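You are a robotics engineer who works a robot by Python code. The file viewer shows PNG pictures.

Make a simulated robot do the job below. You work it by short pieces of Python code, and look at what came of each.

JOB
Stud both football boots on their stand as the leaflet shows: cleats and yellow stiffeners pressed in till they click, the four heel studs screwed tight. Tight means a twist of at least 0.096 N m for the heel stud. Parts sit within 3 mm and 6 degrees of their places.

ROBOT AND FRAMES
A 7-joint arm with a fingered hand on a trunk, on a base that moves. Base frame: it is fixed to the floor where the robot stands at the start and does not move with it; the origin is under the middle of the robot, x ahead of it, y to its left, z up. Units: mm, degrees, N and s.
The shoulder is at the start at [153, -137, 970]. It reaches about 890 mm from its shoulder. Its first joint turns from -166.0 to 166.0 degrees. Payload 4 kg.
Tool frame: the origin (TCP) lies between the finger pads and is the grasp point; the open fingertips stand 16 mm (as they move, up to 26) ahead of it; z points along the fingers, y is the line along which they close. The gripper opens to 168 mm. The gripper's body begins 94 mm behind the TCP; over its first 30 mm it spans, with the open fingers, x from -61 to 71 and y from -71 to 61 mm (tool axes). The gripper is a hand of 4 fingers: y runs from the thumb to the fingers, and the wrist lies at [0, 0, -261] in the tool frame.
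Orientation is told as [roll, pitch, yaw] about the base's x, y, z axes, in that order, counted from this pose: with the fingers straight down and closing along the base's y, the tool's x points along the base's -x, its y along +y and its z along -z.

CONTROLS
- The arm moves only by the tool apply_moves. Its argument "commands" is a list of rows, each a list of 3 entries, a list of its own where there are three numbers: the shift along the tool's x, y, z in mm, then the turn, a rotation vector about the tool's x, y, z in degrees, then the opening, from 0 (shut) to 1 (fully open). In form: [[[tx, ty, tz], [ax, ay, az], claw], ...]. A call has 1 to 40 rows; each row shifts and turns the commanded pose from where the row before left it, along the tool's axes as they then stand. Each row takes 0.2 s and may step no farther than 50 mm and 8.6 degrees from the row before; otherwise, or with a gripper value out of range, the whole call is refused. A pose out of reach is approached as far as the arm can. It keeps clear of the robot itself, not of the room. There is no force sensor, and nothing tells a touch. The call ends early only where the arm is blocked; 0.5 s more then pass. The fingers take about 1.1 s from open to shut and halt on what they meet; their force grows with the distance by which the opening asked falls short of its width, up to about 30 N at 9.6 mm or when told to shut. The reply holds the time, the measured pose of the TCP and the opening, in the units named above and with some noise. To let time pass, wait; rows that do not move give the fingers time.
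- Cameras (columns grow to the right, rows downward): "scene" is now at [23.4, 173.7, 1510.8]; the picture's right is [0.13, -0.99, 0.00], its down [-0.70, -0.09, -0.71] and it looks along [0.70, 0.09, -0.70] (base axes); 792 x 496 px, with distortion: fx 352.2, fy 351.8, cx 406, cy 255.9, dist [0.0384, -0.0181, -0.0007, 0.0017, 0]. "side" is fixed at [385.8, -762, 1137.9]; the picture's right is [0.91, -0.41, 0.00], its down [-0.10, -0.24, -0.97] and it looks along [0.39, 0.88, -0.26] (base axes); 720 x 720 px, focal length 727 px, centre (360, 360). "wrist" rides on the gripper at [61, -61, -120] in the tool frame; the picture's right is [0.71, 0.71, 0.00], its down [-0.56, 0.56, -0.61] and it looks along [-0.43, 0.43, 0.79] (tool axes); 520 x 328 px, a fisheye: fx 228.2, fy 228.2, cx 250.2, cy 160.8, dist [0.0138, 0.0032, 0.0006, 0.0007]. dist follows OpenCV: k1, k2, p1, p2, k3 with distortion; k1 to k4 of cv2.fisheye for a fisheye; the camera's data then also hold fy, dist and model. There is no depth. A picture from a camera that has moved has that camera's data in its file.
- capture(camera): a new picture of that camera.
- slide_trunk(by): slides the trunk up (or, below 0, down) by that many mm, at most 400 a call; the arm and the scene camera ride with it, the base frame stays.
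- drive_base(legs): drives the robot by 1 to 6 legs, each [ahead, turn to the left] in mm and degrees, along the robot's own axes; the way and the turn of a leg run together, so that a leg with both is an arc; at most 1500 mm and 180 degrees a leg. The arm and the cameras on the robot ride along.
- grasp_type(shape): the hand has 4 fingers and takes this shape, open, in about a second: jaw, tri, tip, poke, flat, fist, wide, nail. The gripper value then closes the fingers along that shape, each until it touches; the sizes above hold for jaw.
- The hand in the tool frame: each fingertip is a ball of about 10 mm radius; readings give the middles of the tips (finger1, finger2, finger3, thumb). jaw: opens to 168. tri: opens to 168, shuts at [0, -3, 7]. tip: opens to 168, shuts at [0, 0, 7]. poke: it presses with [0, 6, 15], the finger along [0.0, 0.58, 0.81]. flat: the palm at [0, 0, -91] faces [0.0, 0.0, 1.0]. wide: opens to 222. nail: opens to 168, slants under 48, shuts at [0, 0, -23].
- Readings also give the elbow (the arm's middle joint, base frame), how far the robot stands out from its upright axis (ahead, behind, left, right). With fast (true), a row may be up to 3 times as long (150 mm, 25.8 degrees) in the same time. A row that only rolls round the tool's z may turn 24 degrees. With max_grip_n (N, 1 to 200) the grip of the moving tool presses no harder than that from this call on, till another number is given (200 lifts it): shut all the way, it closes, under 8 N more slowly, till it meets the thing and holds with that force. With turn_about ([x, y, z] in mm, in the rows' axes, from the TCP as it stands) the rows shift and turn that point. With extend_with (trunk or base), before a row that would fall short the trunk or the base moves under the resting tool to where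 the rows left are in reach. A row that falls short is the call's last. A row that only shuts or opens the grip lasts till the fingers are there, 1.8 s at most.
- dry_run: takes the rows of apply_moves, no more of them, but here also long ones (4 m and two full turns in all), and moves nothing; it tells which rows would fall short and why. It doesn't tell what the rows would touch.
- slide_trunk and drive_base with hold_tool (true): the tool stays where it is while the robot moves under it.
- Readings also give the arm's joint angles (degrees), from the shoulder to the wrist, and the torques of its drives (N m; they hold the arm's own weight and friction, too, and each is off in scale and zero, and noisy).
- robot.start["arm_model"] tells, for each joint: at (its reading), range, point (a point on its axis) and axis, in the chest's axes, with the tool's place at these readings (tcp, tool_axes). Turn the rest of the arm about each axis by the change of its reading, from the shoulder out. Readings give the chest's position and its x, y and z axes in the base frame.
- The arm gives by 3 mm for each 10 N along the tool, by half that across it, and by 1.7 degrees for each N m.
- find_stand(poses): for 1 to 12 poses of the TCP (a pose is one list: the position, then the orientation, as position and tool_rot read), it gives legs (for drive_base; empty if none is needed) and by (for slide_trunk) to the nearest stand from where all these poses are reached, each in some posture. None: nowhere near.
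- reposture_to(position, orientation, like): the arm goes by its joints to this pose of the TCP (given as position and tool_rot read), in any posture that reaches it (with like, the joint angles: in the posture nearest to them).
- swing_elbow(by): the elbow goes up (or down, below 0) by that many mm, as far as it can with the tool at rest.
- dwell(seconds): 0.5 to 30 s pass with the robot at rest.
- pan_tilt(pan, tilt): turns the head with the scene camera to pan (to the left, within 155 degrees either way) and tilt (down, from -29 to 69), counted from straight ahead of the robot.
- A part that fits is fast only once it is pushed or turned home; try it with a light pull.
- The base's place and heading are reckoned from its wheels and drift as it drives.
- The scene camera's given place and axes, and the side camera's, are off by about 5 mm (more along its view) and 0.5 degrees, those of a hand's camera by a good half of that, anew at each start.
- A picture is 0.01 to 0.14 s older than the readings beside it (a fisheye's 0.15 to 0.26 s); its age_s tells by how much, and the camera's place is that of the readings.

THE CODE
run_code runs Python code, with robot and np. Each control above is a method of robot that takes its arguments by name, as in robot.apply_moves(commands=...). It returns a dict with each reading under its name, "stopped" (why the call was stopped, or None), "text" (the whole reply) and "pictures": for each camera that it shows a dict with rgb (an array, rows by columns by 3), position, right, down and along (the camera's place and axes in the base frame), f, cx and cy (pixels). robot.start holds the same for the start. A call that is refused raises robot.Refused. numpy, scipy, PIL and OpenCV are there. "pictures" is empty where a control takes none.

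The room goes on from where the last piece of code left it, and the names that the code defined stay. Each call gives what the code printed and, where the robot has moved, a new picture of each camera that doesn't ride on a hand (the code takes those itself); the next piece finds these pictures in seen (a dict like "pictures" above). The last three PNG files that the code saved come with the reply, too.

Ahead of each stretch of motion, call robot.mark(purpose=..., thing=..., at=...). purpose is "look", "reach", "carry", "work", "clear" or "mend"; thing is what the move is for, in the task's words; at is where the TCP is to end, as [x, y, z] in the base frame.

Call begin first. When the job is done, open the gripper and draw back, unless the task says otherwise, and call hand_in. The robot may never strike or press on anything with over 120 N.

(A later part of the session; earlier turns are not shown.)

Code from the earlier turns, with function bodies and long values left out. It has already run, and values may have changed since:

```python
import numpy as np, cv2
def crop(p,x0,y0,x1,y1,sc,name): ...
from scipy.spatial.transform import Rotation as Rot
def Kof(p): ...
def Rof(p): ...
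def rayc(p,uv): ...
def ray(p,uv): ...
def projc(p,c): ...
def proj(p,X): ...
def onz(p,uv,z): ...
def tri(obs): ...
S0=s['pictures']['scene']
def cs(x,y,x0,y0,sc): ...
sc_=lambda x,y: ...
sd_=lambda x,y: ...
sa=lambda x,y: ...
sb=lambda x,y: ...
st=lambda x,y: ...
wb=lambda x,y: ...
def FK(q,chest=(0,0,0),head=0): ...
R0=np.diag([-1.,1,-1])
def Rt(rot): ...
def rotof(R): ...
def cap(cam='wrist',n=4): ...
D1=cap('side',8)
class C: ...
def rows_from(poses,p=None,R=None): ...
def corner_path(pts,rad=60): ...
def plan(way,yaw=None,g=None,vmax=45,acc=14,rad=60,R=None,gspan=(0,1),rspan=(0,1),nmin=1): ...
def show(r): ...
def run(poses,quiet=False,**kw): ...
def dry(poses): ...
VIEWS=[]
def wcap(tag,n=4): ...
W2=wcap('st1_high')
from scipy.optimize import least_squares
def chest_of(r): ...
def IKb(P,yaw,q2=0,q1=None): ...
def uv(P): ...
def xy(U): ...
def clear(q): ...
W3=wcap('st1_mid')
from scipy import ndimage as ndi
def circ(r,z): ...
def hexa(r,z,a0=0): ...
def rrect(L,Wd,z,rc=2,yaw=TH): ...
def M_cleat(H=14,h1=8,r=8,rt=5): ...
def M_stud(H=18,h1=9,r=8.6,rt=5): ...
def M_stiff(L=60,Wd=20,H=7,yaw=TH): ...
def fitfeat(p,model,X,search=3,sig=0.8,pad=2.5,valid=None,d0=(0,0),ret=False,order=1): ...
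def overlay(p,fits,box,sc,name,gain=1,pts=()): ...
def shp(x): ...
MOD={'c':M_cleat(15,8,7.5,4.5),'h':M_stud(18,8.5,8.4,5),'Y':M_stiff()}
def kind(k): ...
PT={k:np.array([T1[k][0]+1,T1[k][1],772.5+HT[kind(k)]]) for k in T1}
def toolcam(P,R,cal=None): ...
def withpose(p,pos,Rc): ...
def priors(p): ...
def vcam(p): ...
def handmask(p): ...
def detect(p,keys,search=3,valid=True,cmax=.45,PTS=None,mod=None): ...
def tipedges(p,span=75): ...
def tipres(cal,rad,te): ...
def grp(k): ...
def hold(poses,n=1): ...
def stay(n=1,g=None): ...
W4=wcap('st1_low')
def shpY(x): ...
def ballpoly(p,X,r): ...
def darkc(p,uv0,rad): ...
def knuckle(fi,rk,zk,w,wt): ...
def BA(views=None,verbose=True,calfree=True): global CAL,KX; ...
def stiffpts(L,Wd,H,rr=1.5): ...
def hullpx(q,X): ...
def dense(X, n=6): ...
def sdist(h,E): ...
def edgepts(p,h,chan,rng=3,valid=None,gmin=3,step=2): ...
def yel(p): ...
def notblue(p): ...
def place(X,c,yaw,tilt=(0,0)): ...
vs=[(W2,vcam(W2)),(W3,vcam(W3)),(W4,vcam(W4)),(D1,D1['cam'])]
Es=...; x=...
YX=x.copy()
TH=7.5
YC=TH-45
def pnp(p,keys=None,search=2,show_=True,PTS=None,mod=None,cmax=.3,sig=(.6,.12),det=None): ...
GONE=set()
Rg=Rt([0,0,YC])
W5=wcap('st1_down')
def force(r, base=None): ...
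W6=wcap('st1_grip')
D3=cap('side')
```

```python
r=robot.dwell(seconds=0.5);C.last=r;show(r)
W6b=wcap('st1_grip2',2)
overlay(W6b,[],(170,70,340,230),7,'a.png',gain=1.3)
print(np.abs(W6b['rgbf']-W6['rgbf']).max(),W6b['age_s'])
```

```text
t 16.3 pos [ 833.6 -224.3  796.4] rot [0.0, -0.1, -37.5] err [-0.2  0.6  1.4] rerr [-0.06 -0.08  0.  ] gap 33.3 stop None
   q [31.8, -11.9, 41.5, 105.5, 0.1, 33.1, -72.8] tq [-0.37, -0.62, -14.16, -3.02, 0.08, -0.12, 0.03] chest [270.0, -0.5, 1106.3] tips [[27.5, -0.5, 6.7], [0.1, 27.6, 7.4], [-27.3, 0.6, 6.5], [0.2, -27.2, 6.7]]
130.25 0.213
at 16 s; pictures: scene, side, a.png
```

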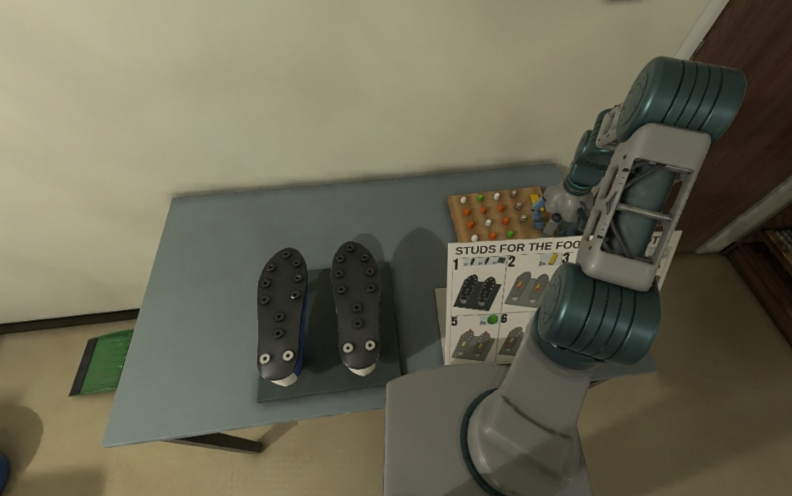

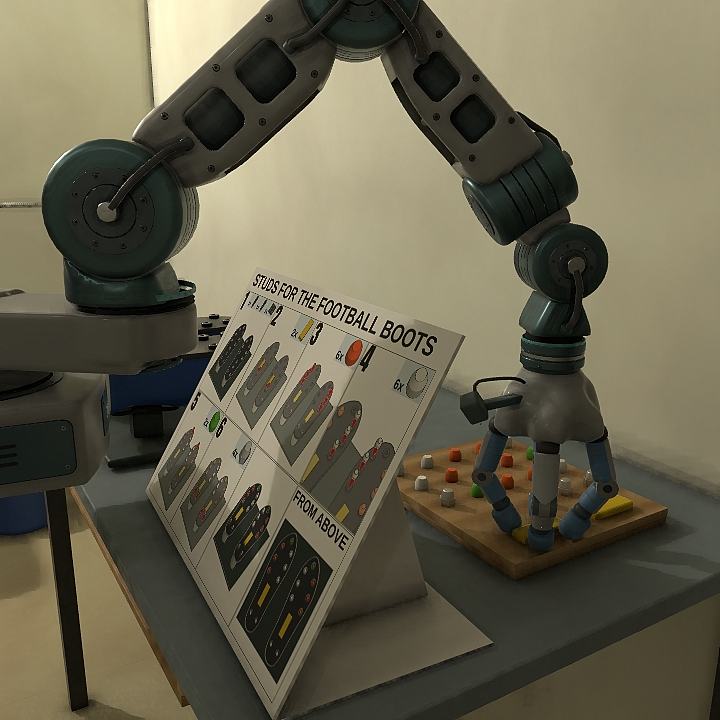

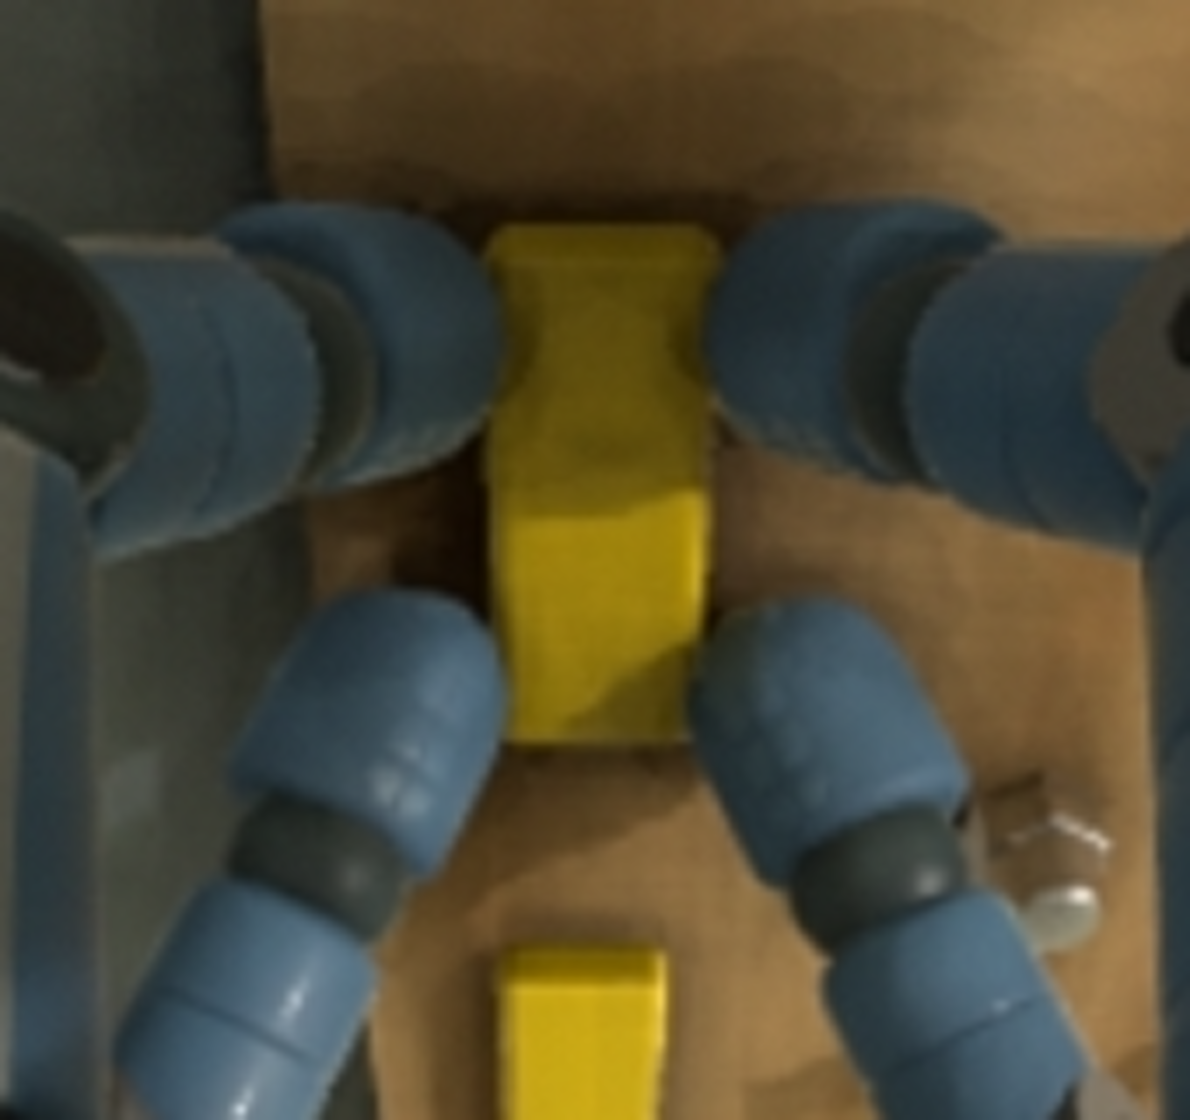

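```python
W6b['obs']=None;pnp(W6b)
for v in (W5,W6): v['obs']=None
robot.mark(purpose='carry',thing='yellow stiffener',at=[528,407,915])
p0=C.p.copy()
r=run(hold([(p0+[0,0,z],Rg,0.) for z in (4,11,20,32,40)],2))
W7=wcap('st1_lift');pnp(W7)
overlay(W7,[],(170,40,340,200),7,'a.png',gain=1.3)
D3=cap('side',6);overlay(D3,[],(480,450,610,560),10,'b.png',gain=1.6)
```

```text
st1_grip2 n 6 rms 0.11 est [ 833.13 -224.57  795.26] est-cmd [-0.67  0.33  0.26] [-0.12  0.    0.01]
t 17.9 pos [ 834.  -224.8  834.2] rot [0.0, -0.2, -37.5] err [ 0.2  0.1 -0.8] rerr [-0.12 -0.16 -0.  ] gap 30.0 stop None
   q [31.8, -12.0, 35.2, 106.5, 0.1, 38.3, -72.8] tq [-0.54, -0.66, -14.56, -3.63, 0.03, -0.01, 0.06] chest [270.1, -0.5, 1106.3] tips [[21.2, -0.2, 5.1], [0.1, 21.1, 5.7], [-19.2, -0.5, 5.8], [-0.6, -20.2, 4.9]]
st1_lift n 5 rms 0.13 est [ 832.78 -224.99  834.12] est-cmd [-1.02 -0.09 -0.88] [-0.15 -0.02  0.02]
at 18 s; pictures: scene, side, a.png, b.png
```

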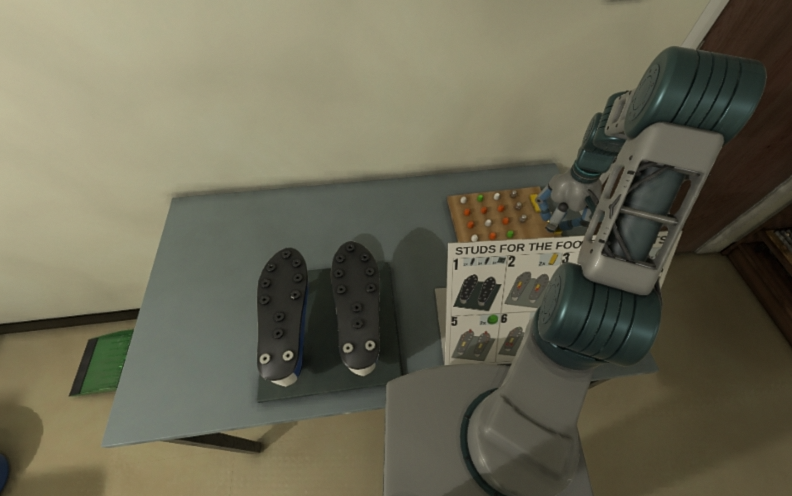

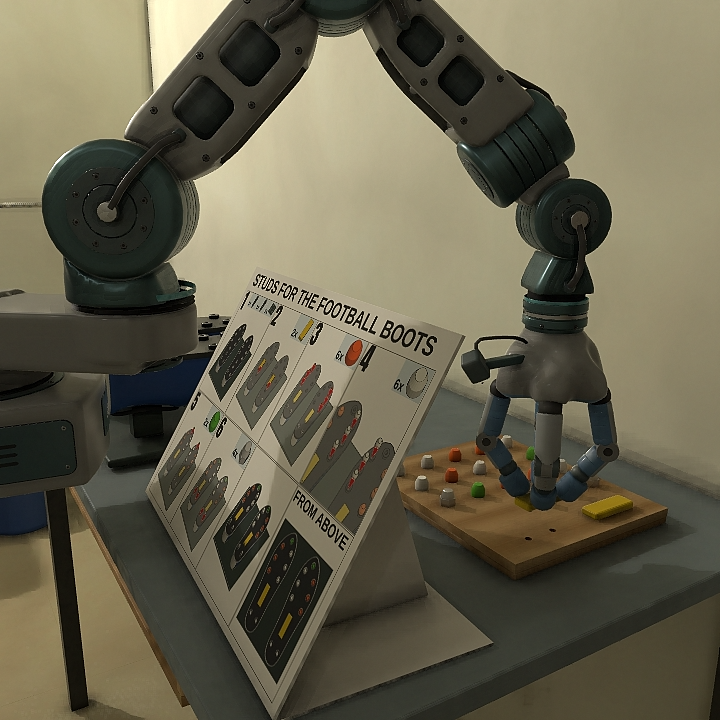

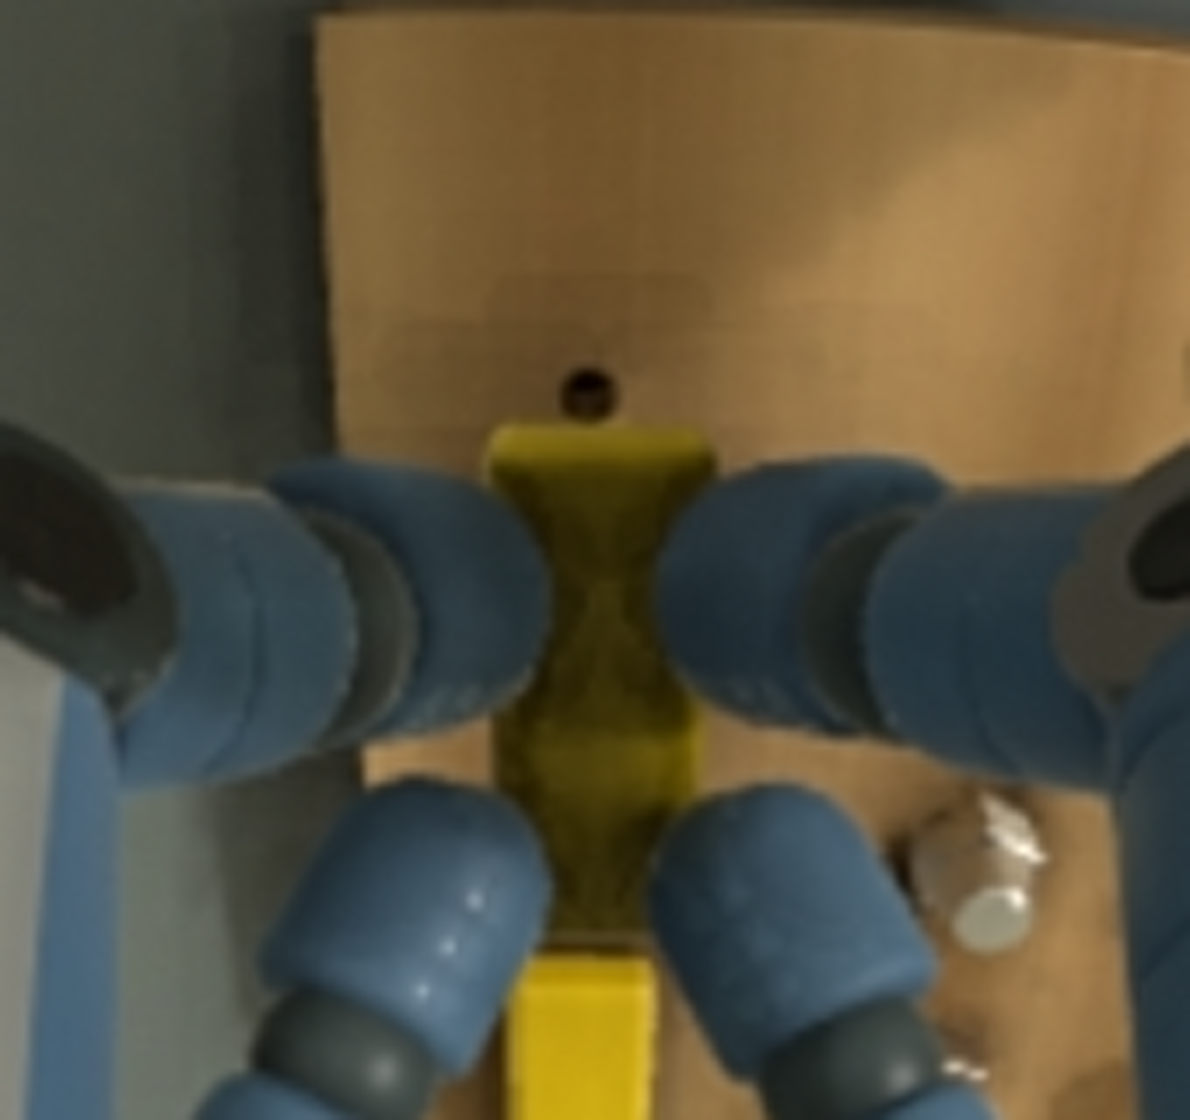

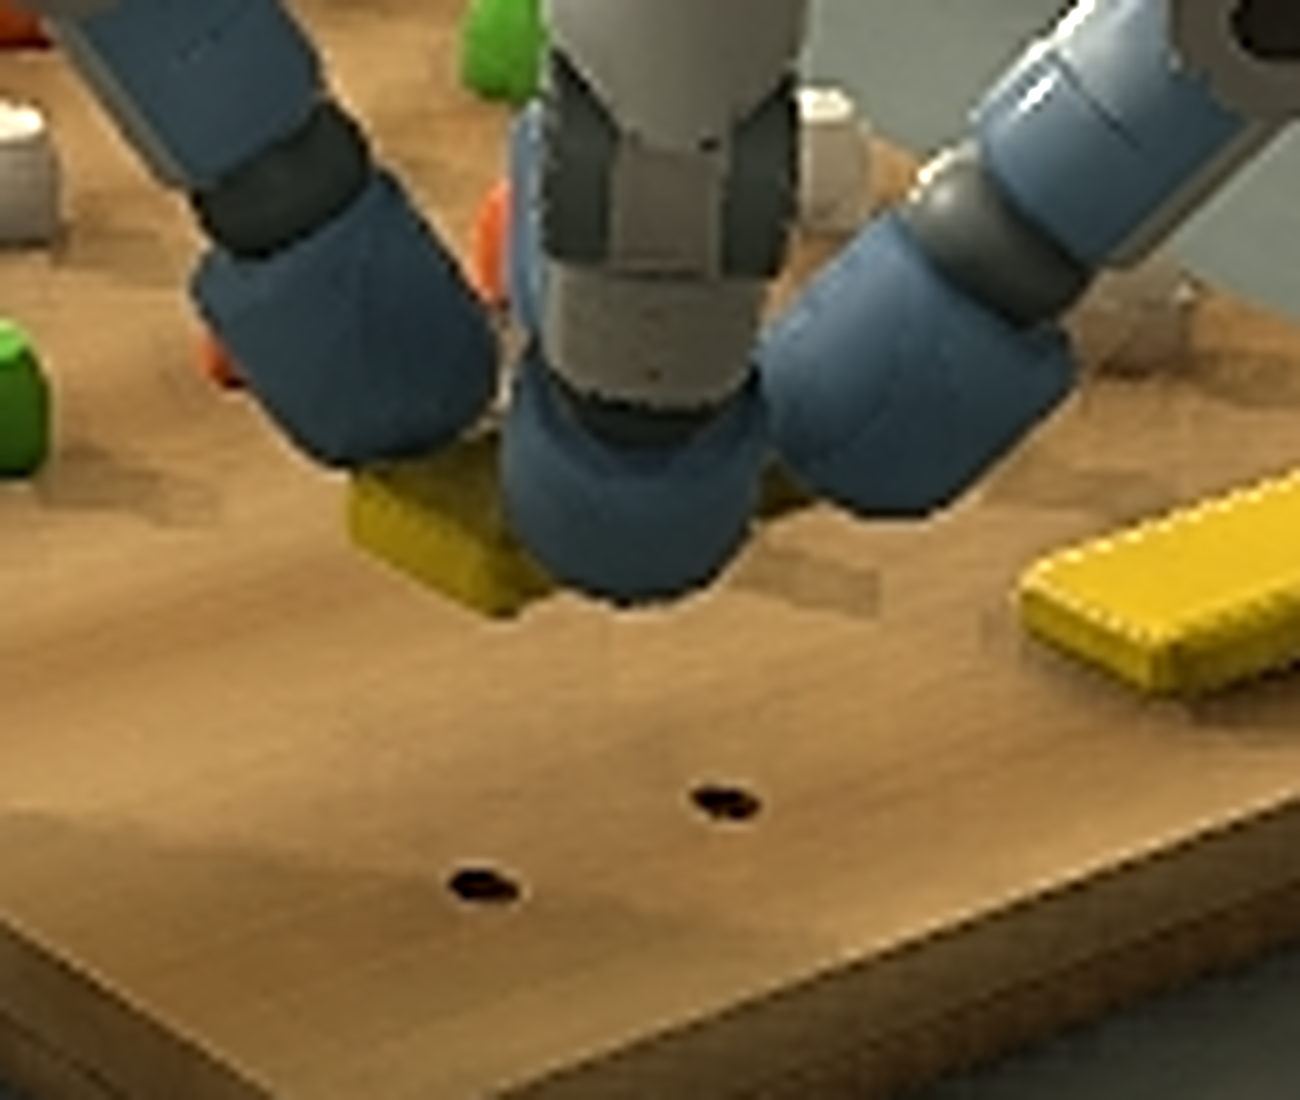

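```python
W7b=wcap('st1_lift2',4);VIEWS.pop()
print(np.abs(W7b['rgbf']-W7['rgbf']).max(),W7b['age_s'],W7b['position'],W7['position'])
def fitstiff(p,x0,dims=None,tilt=False,q=None,rng=3,extra=()):
    dims=YX[4:] if dims is None else dims
    q=q or withpose(p,*toolcam(np.zeros(3),R0));X=dense(stiffpts(*dims));x=np.array(x0,float)
    mk=lambda x:place(X,x[:3],x[3],x[4:6] if tilt else (0,0))
    for it in range(3):
        E=edgepts(p,hullpx(q,mk(x)),yel(p),valid=notblue(p),rng=rng if it==0 else 2,step=1.5,gmin=2)
        o=least_squares(lambda y:np.r_[sdist(hullpx(q,mk(y)),E)/.3,(y[:3]-x0[:3])/5,(y[4:6]-x0[4:6])/2],x,loss='soft_l1',x_scale=1,diff_step=None);x=o.x
    return x,E,hullpx(q,mk(x)),np.std(sdist(hullpx(q,mk(x)),E))
# in the hand frame (z up, hand yaw 0)
for v,n in ((W6b,'a.png'),(W7b,'b.png')):
    x,E,h,e=fitstiff(v,np.array([0,0,-12.5,45,0,0.]));print(x,len(E),e)
    overlay(v,[[h]],(200,80,310,200),8,n,gain=1.8,pts=E)
```

```text
7.75 0.219 [ 747.2 -235.7  954.8] [ 747.2 -235.7  954.8]
[ -0.65   0.87 -10.44  45.92   0.     0.  ] 86 0.32070821126220594
[ -0.41   1.33 -14.21  45.53   0.     0.  ] 52 0.3201884130044968
at 18 s; pictures: a.png, b.png
```

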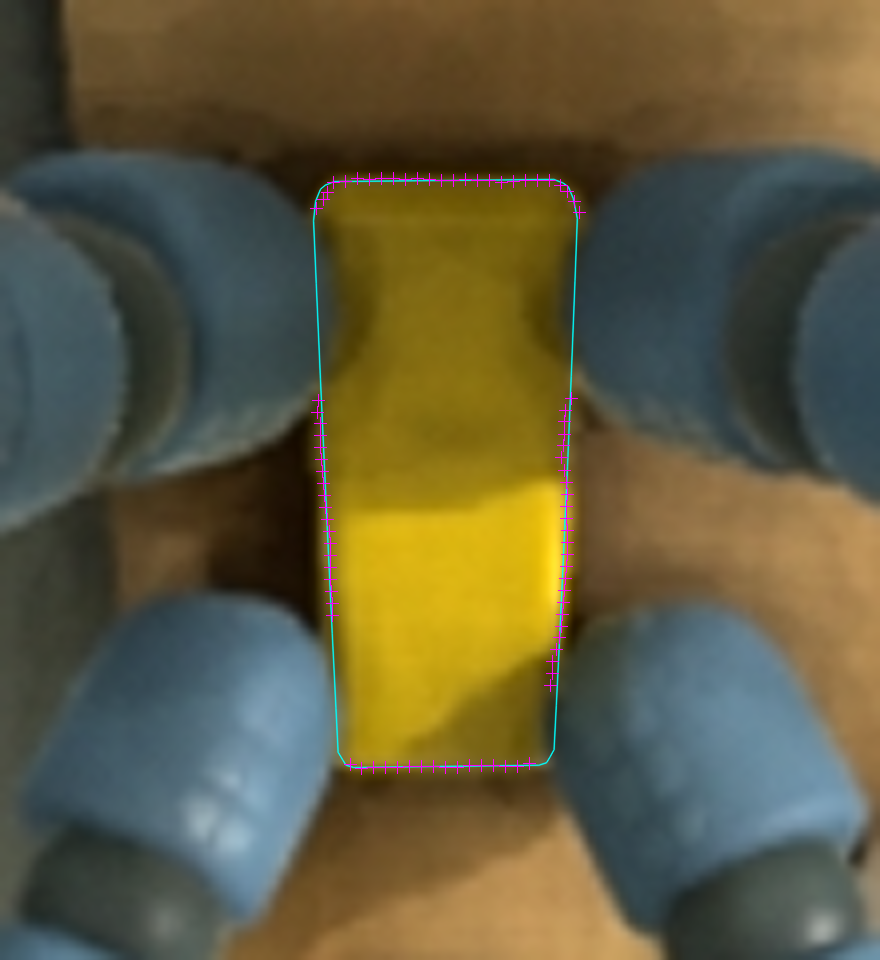

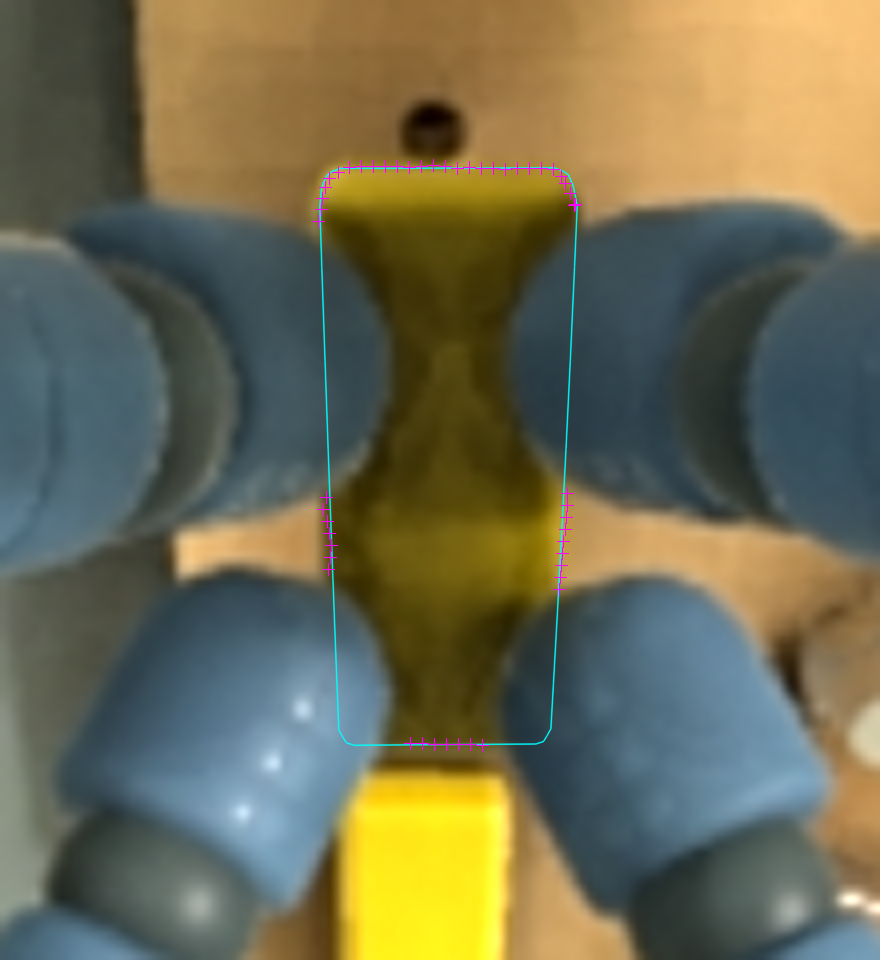

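```python
r=robot.dwell(seconds=1.0);C.last=r;show(r)
W7c=wcap('st1_lift3',4);VIEWS.pop()
x,E,h,e=fitstiff(W7c,np.array([0,0,-13.5,45,0,0.]));print(x,len(E),e)
overlay(W7c,[[h]],(200,80,310,200),8,'a.png',gain=1.8,pts=E)
```

```text
t 18.9 pos [ 834.  -224.7  834. ] rot [0.0, -0.1, -37.5] err [ 0.2  0.2 -1. ] rerr [-0.06 -0.08  0.  ] gap 30.0 stop None
   q [31.8, -12.0, 35.2, 106.5, 0.1, 38.3, -72.8] tq [-0.28, -0.62, -14.56, -3.74, 0.06, -0.01, 0.03] chest [270.1, -0.5, 1106.3] tips [[21.2, -0.2, 5.1], [0.1, 21.1, 5.7], [-19.2, -0.5, 5.8], [-0.6, -20.2, 4.9]]
[ -0.53   1.14 -13.71  45.51   0.     0.  ] 53 0.3267187544604733
at 19 s; pictures: scene, side, a.png
```

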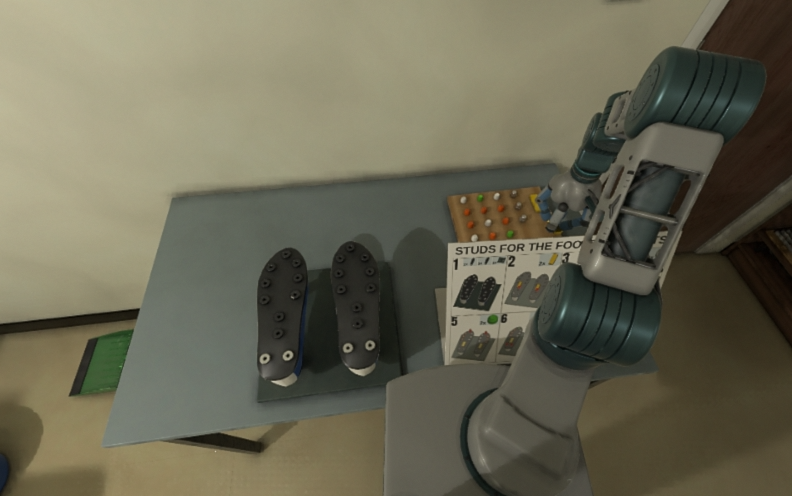

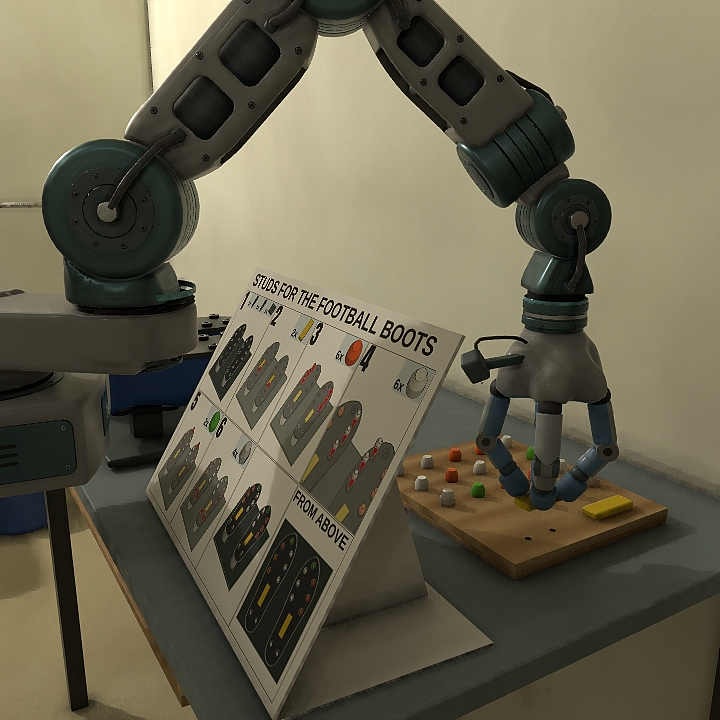

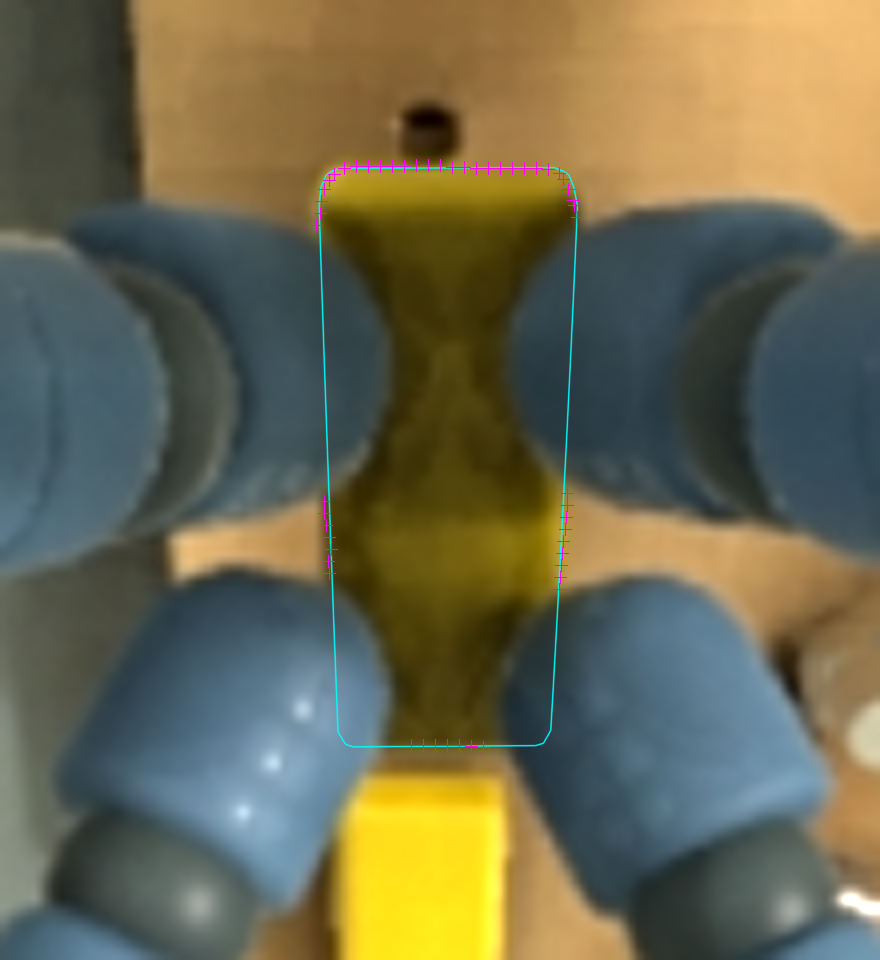

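```python
GONE.add('Y1')
pnp(W7c);W7['obs']=None;VIEWS.append(W7c)
robot.mark(purpose='carry',thing='yellow stiffener',at=[528,407,920])
Pp=hold(plan([[836,-200,900],[790,130,985],[690,310,990]],vmax=45,acc=12,rad=90),2)
dry(Pp)
r=run(Pp);print(clear(r['joint angles']))
W8=wcap('boots_1')
overlay(W8,[],(0,0,520,328),3,'a.png',gain=1.2)
```

```text
st1_lift3 n 5 rms 0.11 est [ 832.71 -224.81  834.06] est-cmd [-1.09  0.09 -0.94] [-0.11  0.01  0.07]
every row is in reach
fingertips at the last pose, as now bent (base frame): [[673.0, 323.0, 985.0], [703.0, 327.0, 985.0], [706.0, 298.0, 985.0], [678.0, 294.0, 985.0]]
t 23.6 pos [690.2 310.  989.9] rot [0.0, -0.1, -37.5] err [ 0.2  0.  -0.1] rerr [-0.06 -0.08  0.  ] gap 30.0 stop None
   q [-22.7, -28.0, 4.6, 115.5, 0.1, 60.0, -2.3] tq [-0.09, -0.49, -9.6, -5.27, -0.05, -0.02, 0.03] chest [270.1, -0.4, 1106.3] tips [[21.2, -0.2, 5.1], [0.1, 21.1, 5.7], [-19.2, -0.5, 5.8], [-0.6, -20.2, 4.9]]
{'l1': 68, 'sh': 79, 'up': 115, 'el': 294, 'fo': 262, 'wr': 254, 'hand': 210, 'palm': 134, 'cam': 204}
at 24 s; pictures: scene, side, a.png
```

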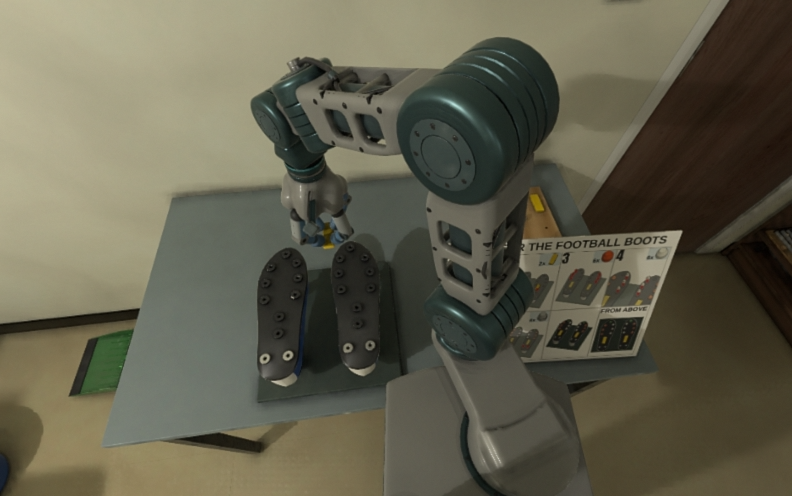

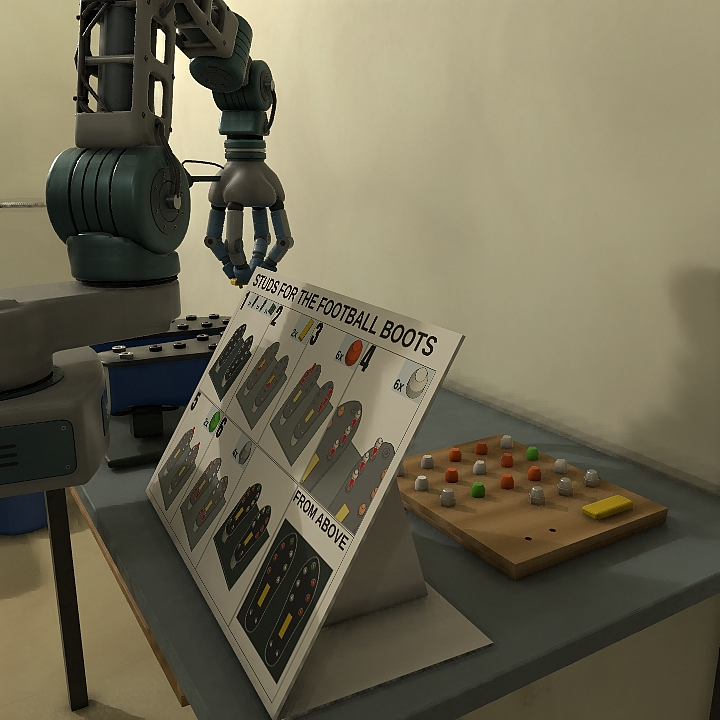

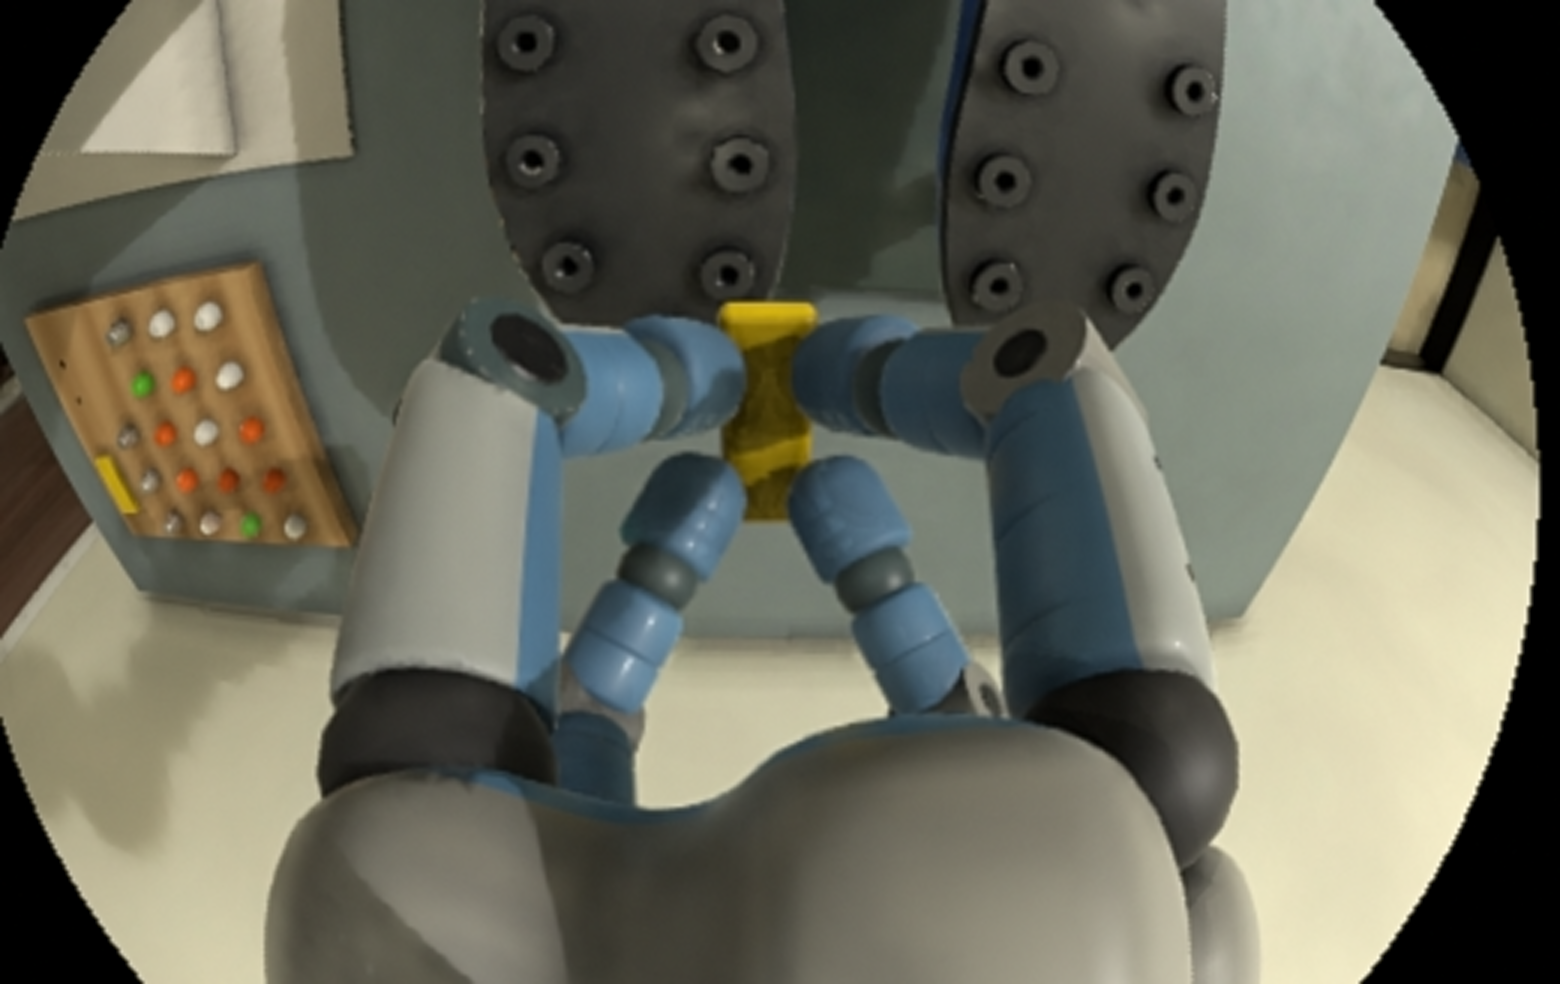

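```python
sp={'Lh1':(179,527),'Lh2':(293,527),'Rh1':(596,528),'Rh2':(712,530),'Ls1':(254,432),'Ls2':(268,365),'Rs1':(656,434),'Rs2':(656,367),
'Lo1':(204,290),'Lo2':(215,225),'Lo3':(249,165),'Li1':(355,286),'Li2':(374,218),'Li3':(375,157),'Lt':(331,120),
'Ri1':(585,286),'Ri2':(579,219),'Ri3':(592,158),'Ro1':(735,293),'Ro2':(737,228),'Ro3':(715,166),'Rt':(646,120)}
for k,v in sp.items(): PT[k]=onz(S0,sc_(*v),897)[0]
w8={'Ro1':(526,42),'Ro2':(534,160),'Ro3':(568,266),'Ri1':(728,42),'Ri2':(740,163),'Ri3':(728,274),'Li1':(1031,67),'Li2':(1004,180),'Li3':(998,286),'Lo1':(1195,90),'Lo2':(1176,195),'Lo3':(1134,290)}
q=vcam(W8)
dd=[]
for k,v in w8.items(): X=onz(q,wb(*v),897)[0];dd.append(X-PT[k]);print(k,PT[k],X)
dd=np.mean(dd,0);print(dd)
for k in sp: PT[k]=PT[k]+dd
for k,v in w8.items(): PT[k]=onz(q,wb(*v),897)[0]
def M_sock(r=8,h=4,rh=3): return [np.r_[circ(r,-h),circ(r,0)],circ(r,0),circ(rh,0)]
MOD['S']=M_sock()
def kind(k): return 'S' if k[0] in 'LR' else 'h' if k[0]=='h' else 'Y' if k[0]=='Y' else 'c'
ob=detect(W8,list(w8),search=1,valid=False,cmax=1)
print({k:(f['d'].round(1).tolist(),round(float(f['c']),2)) for k,f in ob.items()})
overlay(W8,ob.values(),(150,0,420,115),6,'a.png',gain=2)
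overlay(W8,[],(150,0,420,115),6,'b.png',gain=2)
D4=cap('side',8);overlay(D4,[],(90,260,270,380),8,'c.png',gain=1.5,pts=proj(D1['cam'],[PT[k] for k in sp]))
```

```text
Ro1 [613.07 234.65 897.  ] [612.48 229.59 897.  ]
Ro2 [650.57 238.17 897.  ] [650.1  233.49 897.  ]
Ro3 [687.29 251.9  897.  ] [685.7 245.5 897. ]
Ri1 [609.24 295.36 897.  ] [608.78 289.64 897.  ]
Ri2 [647.52 304.31 897.  ] [645.71 297.91 897.  ]
Ri3 [685.6  305.09 897.  ] [683.14 298.73 897.  ]
Li1 [597.37 387.71 897.  ] [597.68 380.67 897.  ]
Li2 [637.16 389.43 897.  ] [635.74 381.37 897.  ]
Li3 [674.27 397.92 897.  ] [672.22 390.   897.  ]
Lo1 [587.4  447.56 897.  ] [586.07 440.53 897.  ]
Lo2 [624.59 454.03 897.  ] [623.54 446.27 897.  ]
Lo3 [662.35 450.25 897.  ] [661.92 443.18 897.  ]
[-1.11 -6.63  0.  ]
{'Ro1': ([0.1, -0.0], 0.16), 'Ro2': ([-0.2, -0.7], 0.25), 'Ro3': ([0.4, -0.4], 0.25), 'Ri1': ([0.3, -0.1], 0.25), 'Ri2': ([0.1, 0.4], 0.1), 'Ri3': ([0.2, -0.6], 0.27), 'Li1': ([0.2, 0.1], 0.11), 'Li2': ([0.2, 0.4], 0.1), 'Li3': ([0.2, 0.0], 0.12), 'Lo1': ([-0.5, 0.3], 0.13), 'Lo2': ([-0.7, 0.3], 0.08), 'Lo3': ([-0.3, -0.0], 0.11)}
at 24 s; pictures: a.png, b.png, c.png
```

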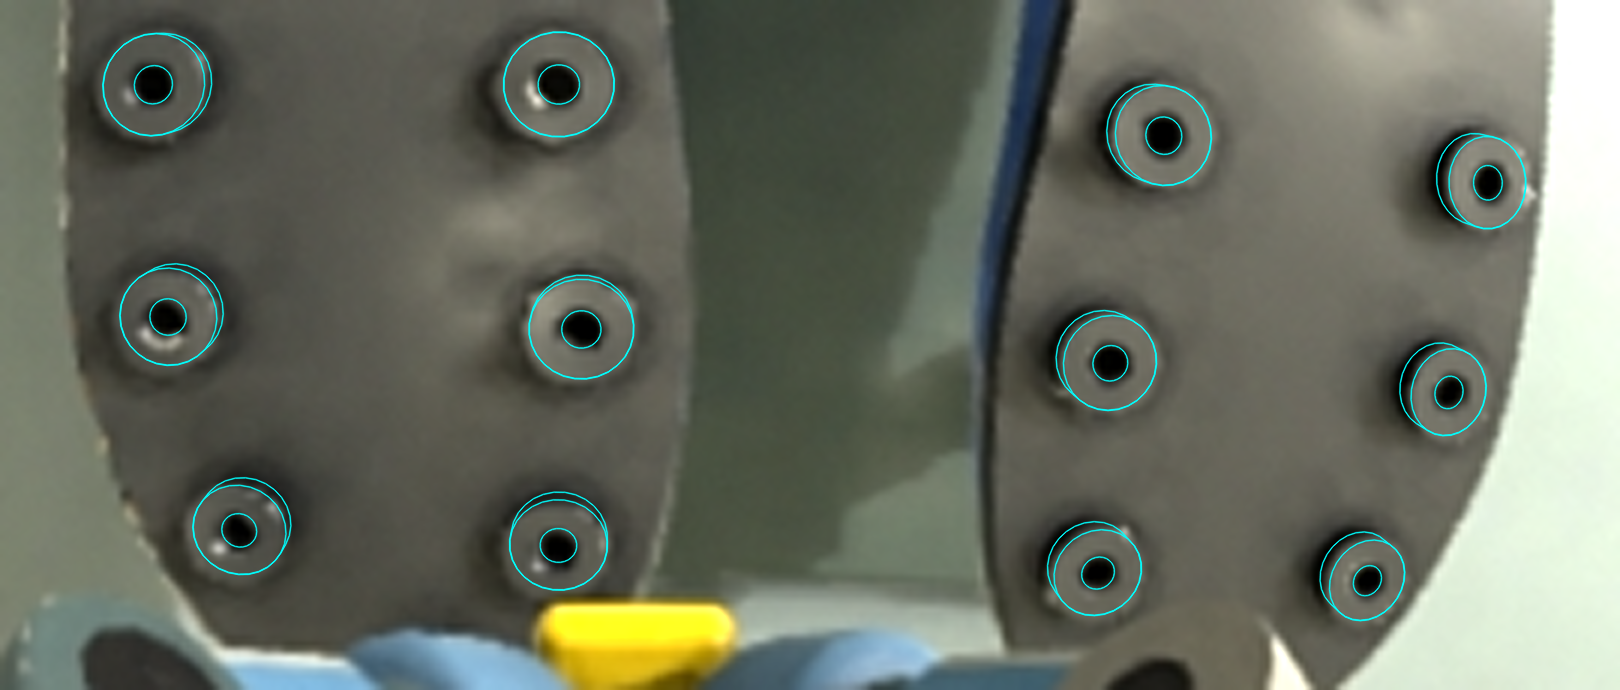

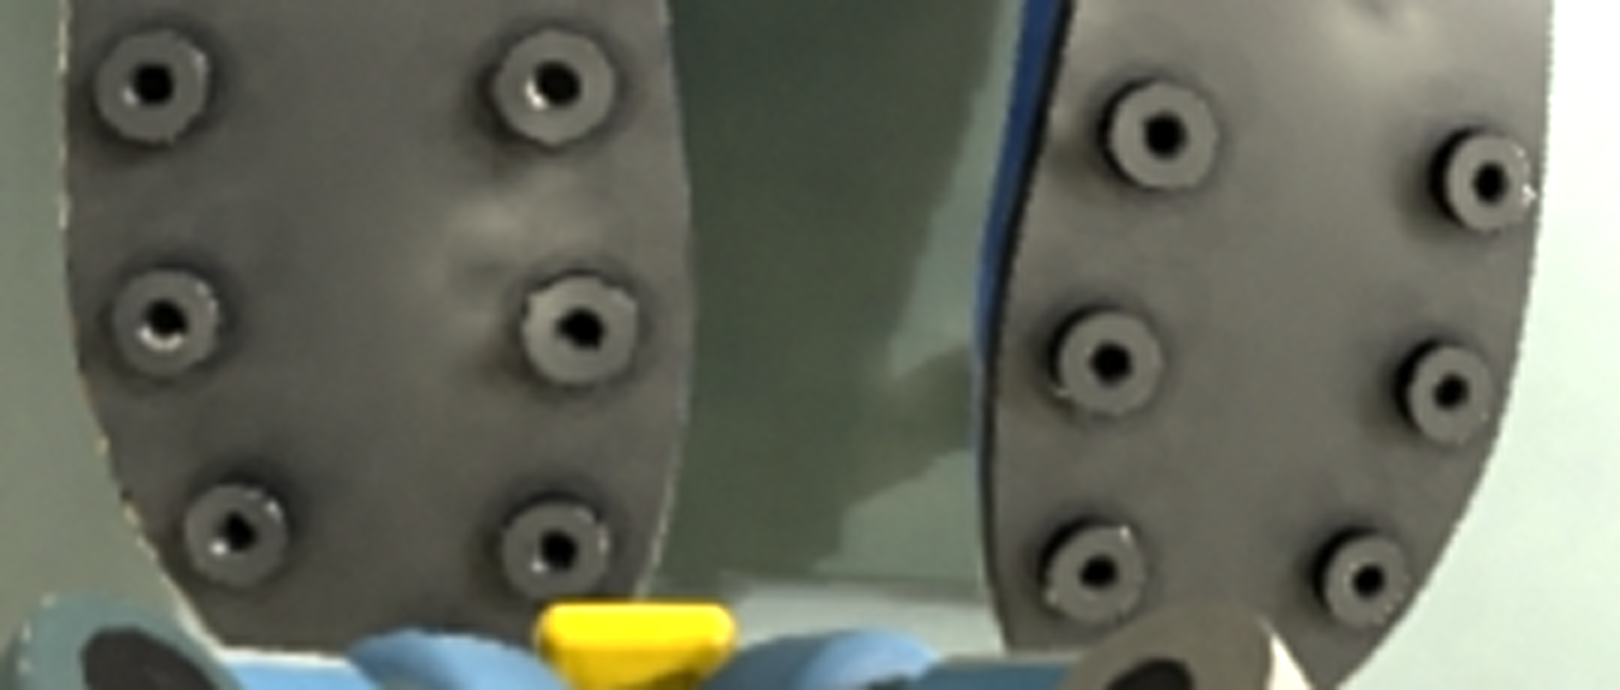

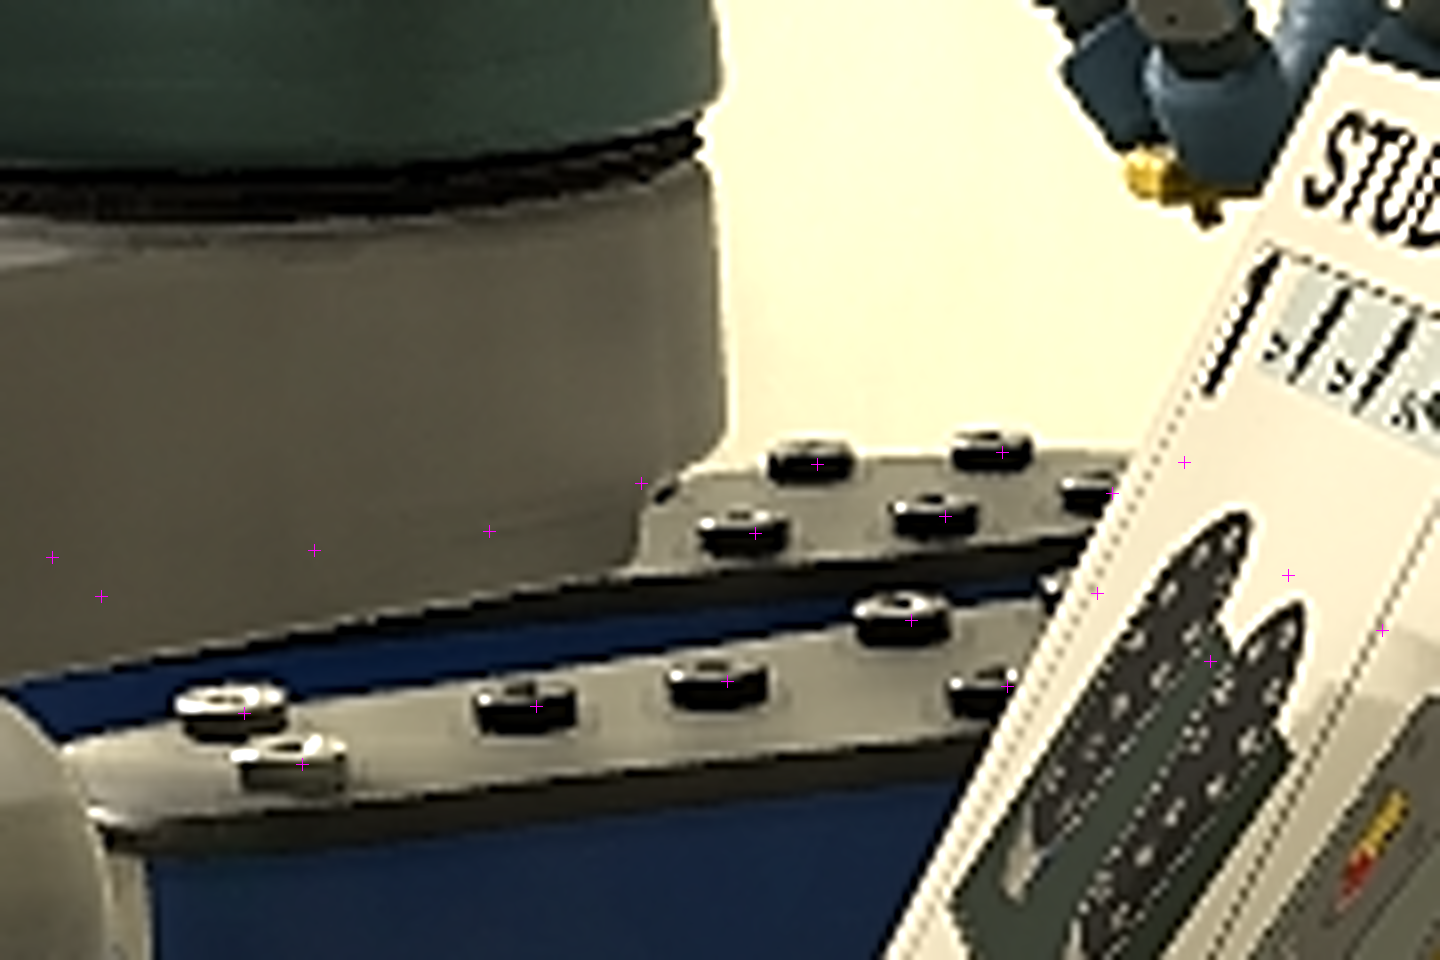

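```python
robot.mark(purpose='carry',thing='yellow stiffener',at=[532,401,922])
r=run(hold(plan([xy([645,335,965])],vmax=35,acc=10),2));print(clear(r['joint angles']))
W9=wcap('boots_2')
overlay(W9,[],(0,0,520,328),3,'a.png',gain=1.2,pts=proj(vcam(W9),[PT[k]+[0,0,3] for k in sp]))
```

```text
t 25.4 pos [597.5 414.6 965.5] rot [0.0, -0.2, -37.5] err [0.29 0.36 0.5 ] rerr [-0.12 -0.16 -0.  ] gap 30.0 stop None
   q [-36.8, -30.7, 11.3, 112.4, 0.1, 56.4, 14.6] tq [-0.07, -0.53, -11.02, -4.8, -0.09, -0.12, 0.04] chest [270.1, -0.3, 1106.3] tips [[21.2, -0.2, 5.1], [0.1, 21.1, 5.7], [-19.2, -0.5, 5.8], [-0.6, -20.2, 4.9]]
{'l1': 84, 'sh': 85, 'up': 130, 'el': 297, 'fo': 300, 'wr': 305, 'hand': 294, 'palm': 233, 'cam': 317}
at 25 s; pictures: scene, side, a.png
```

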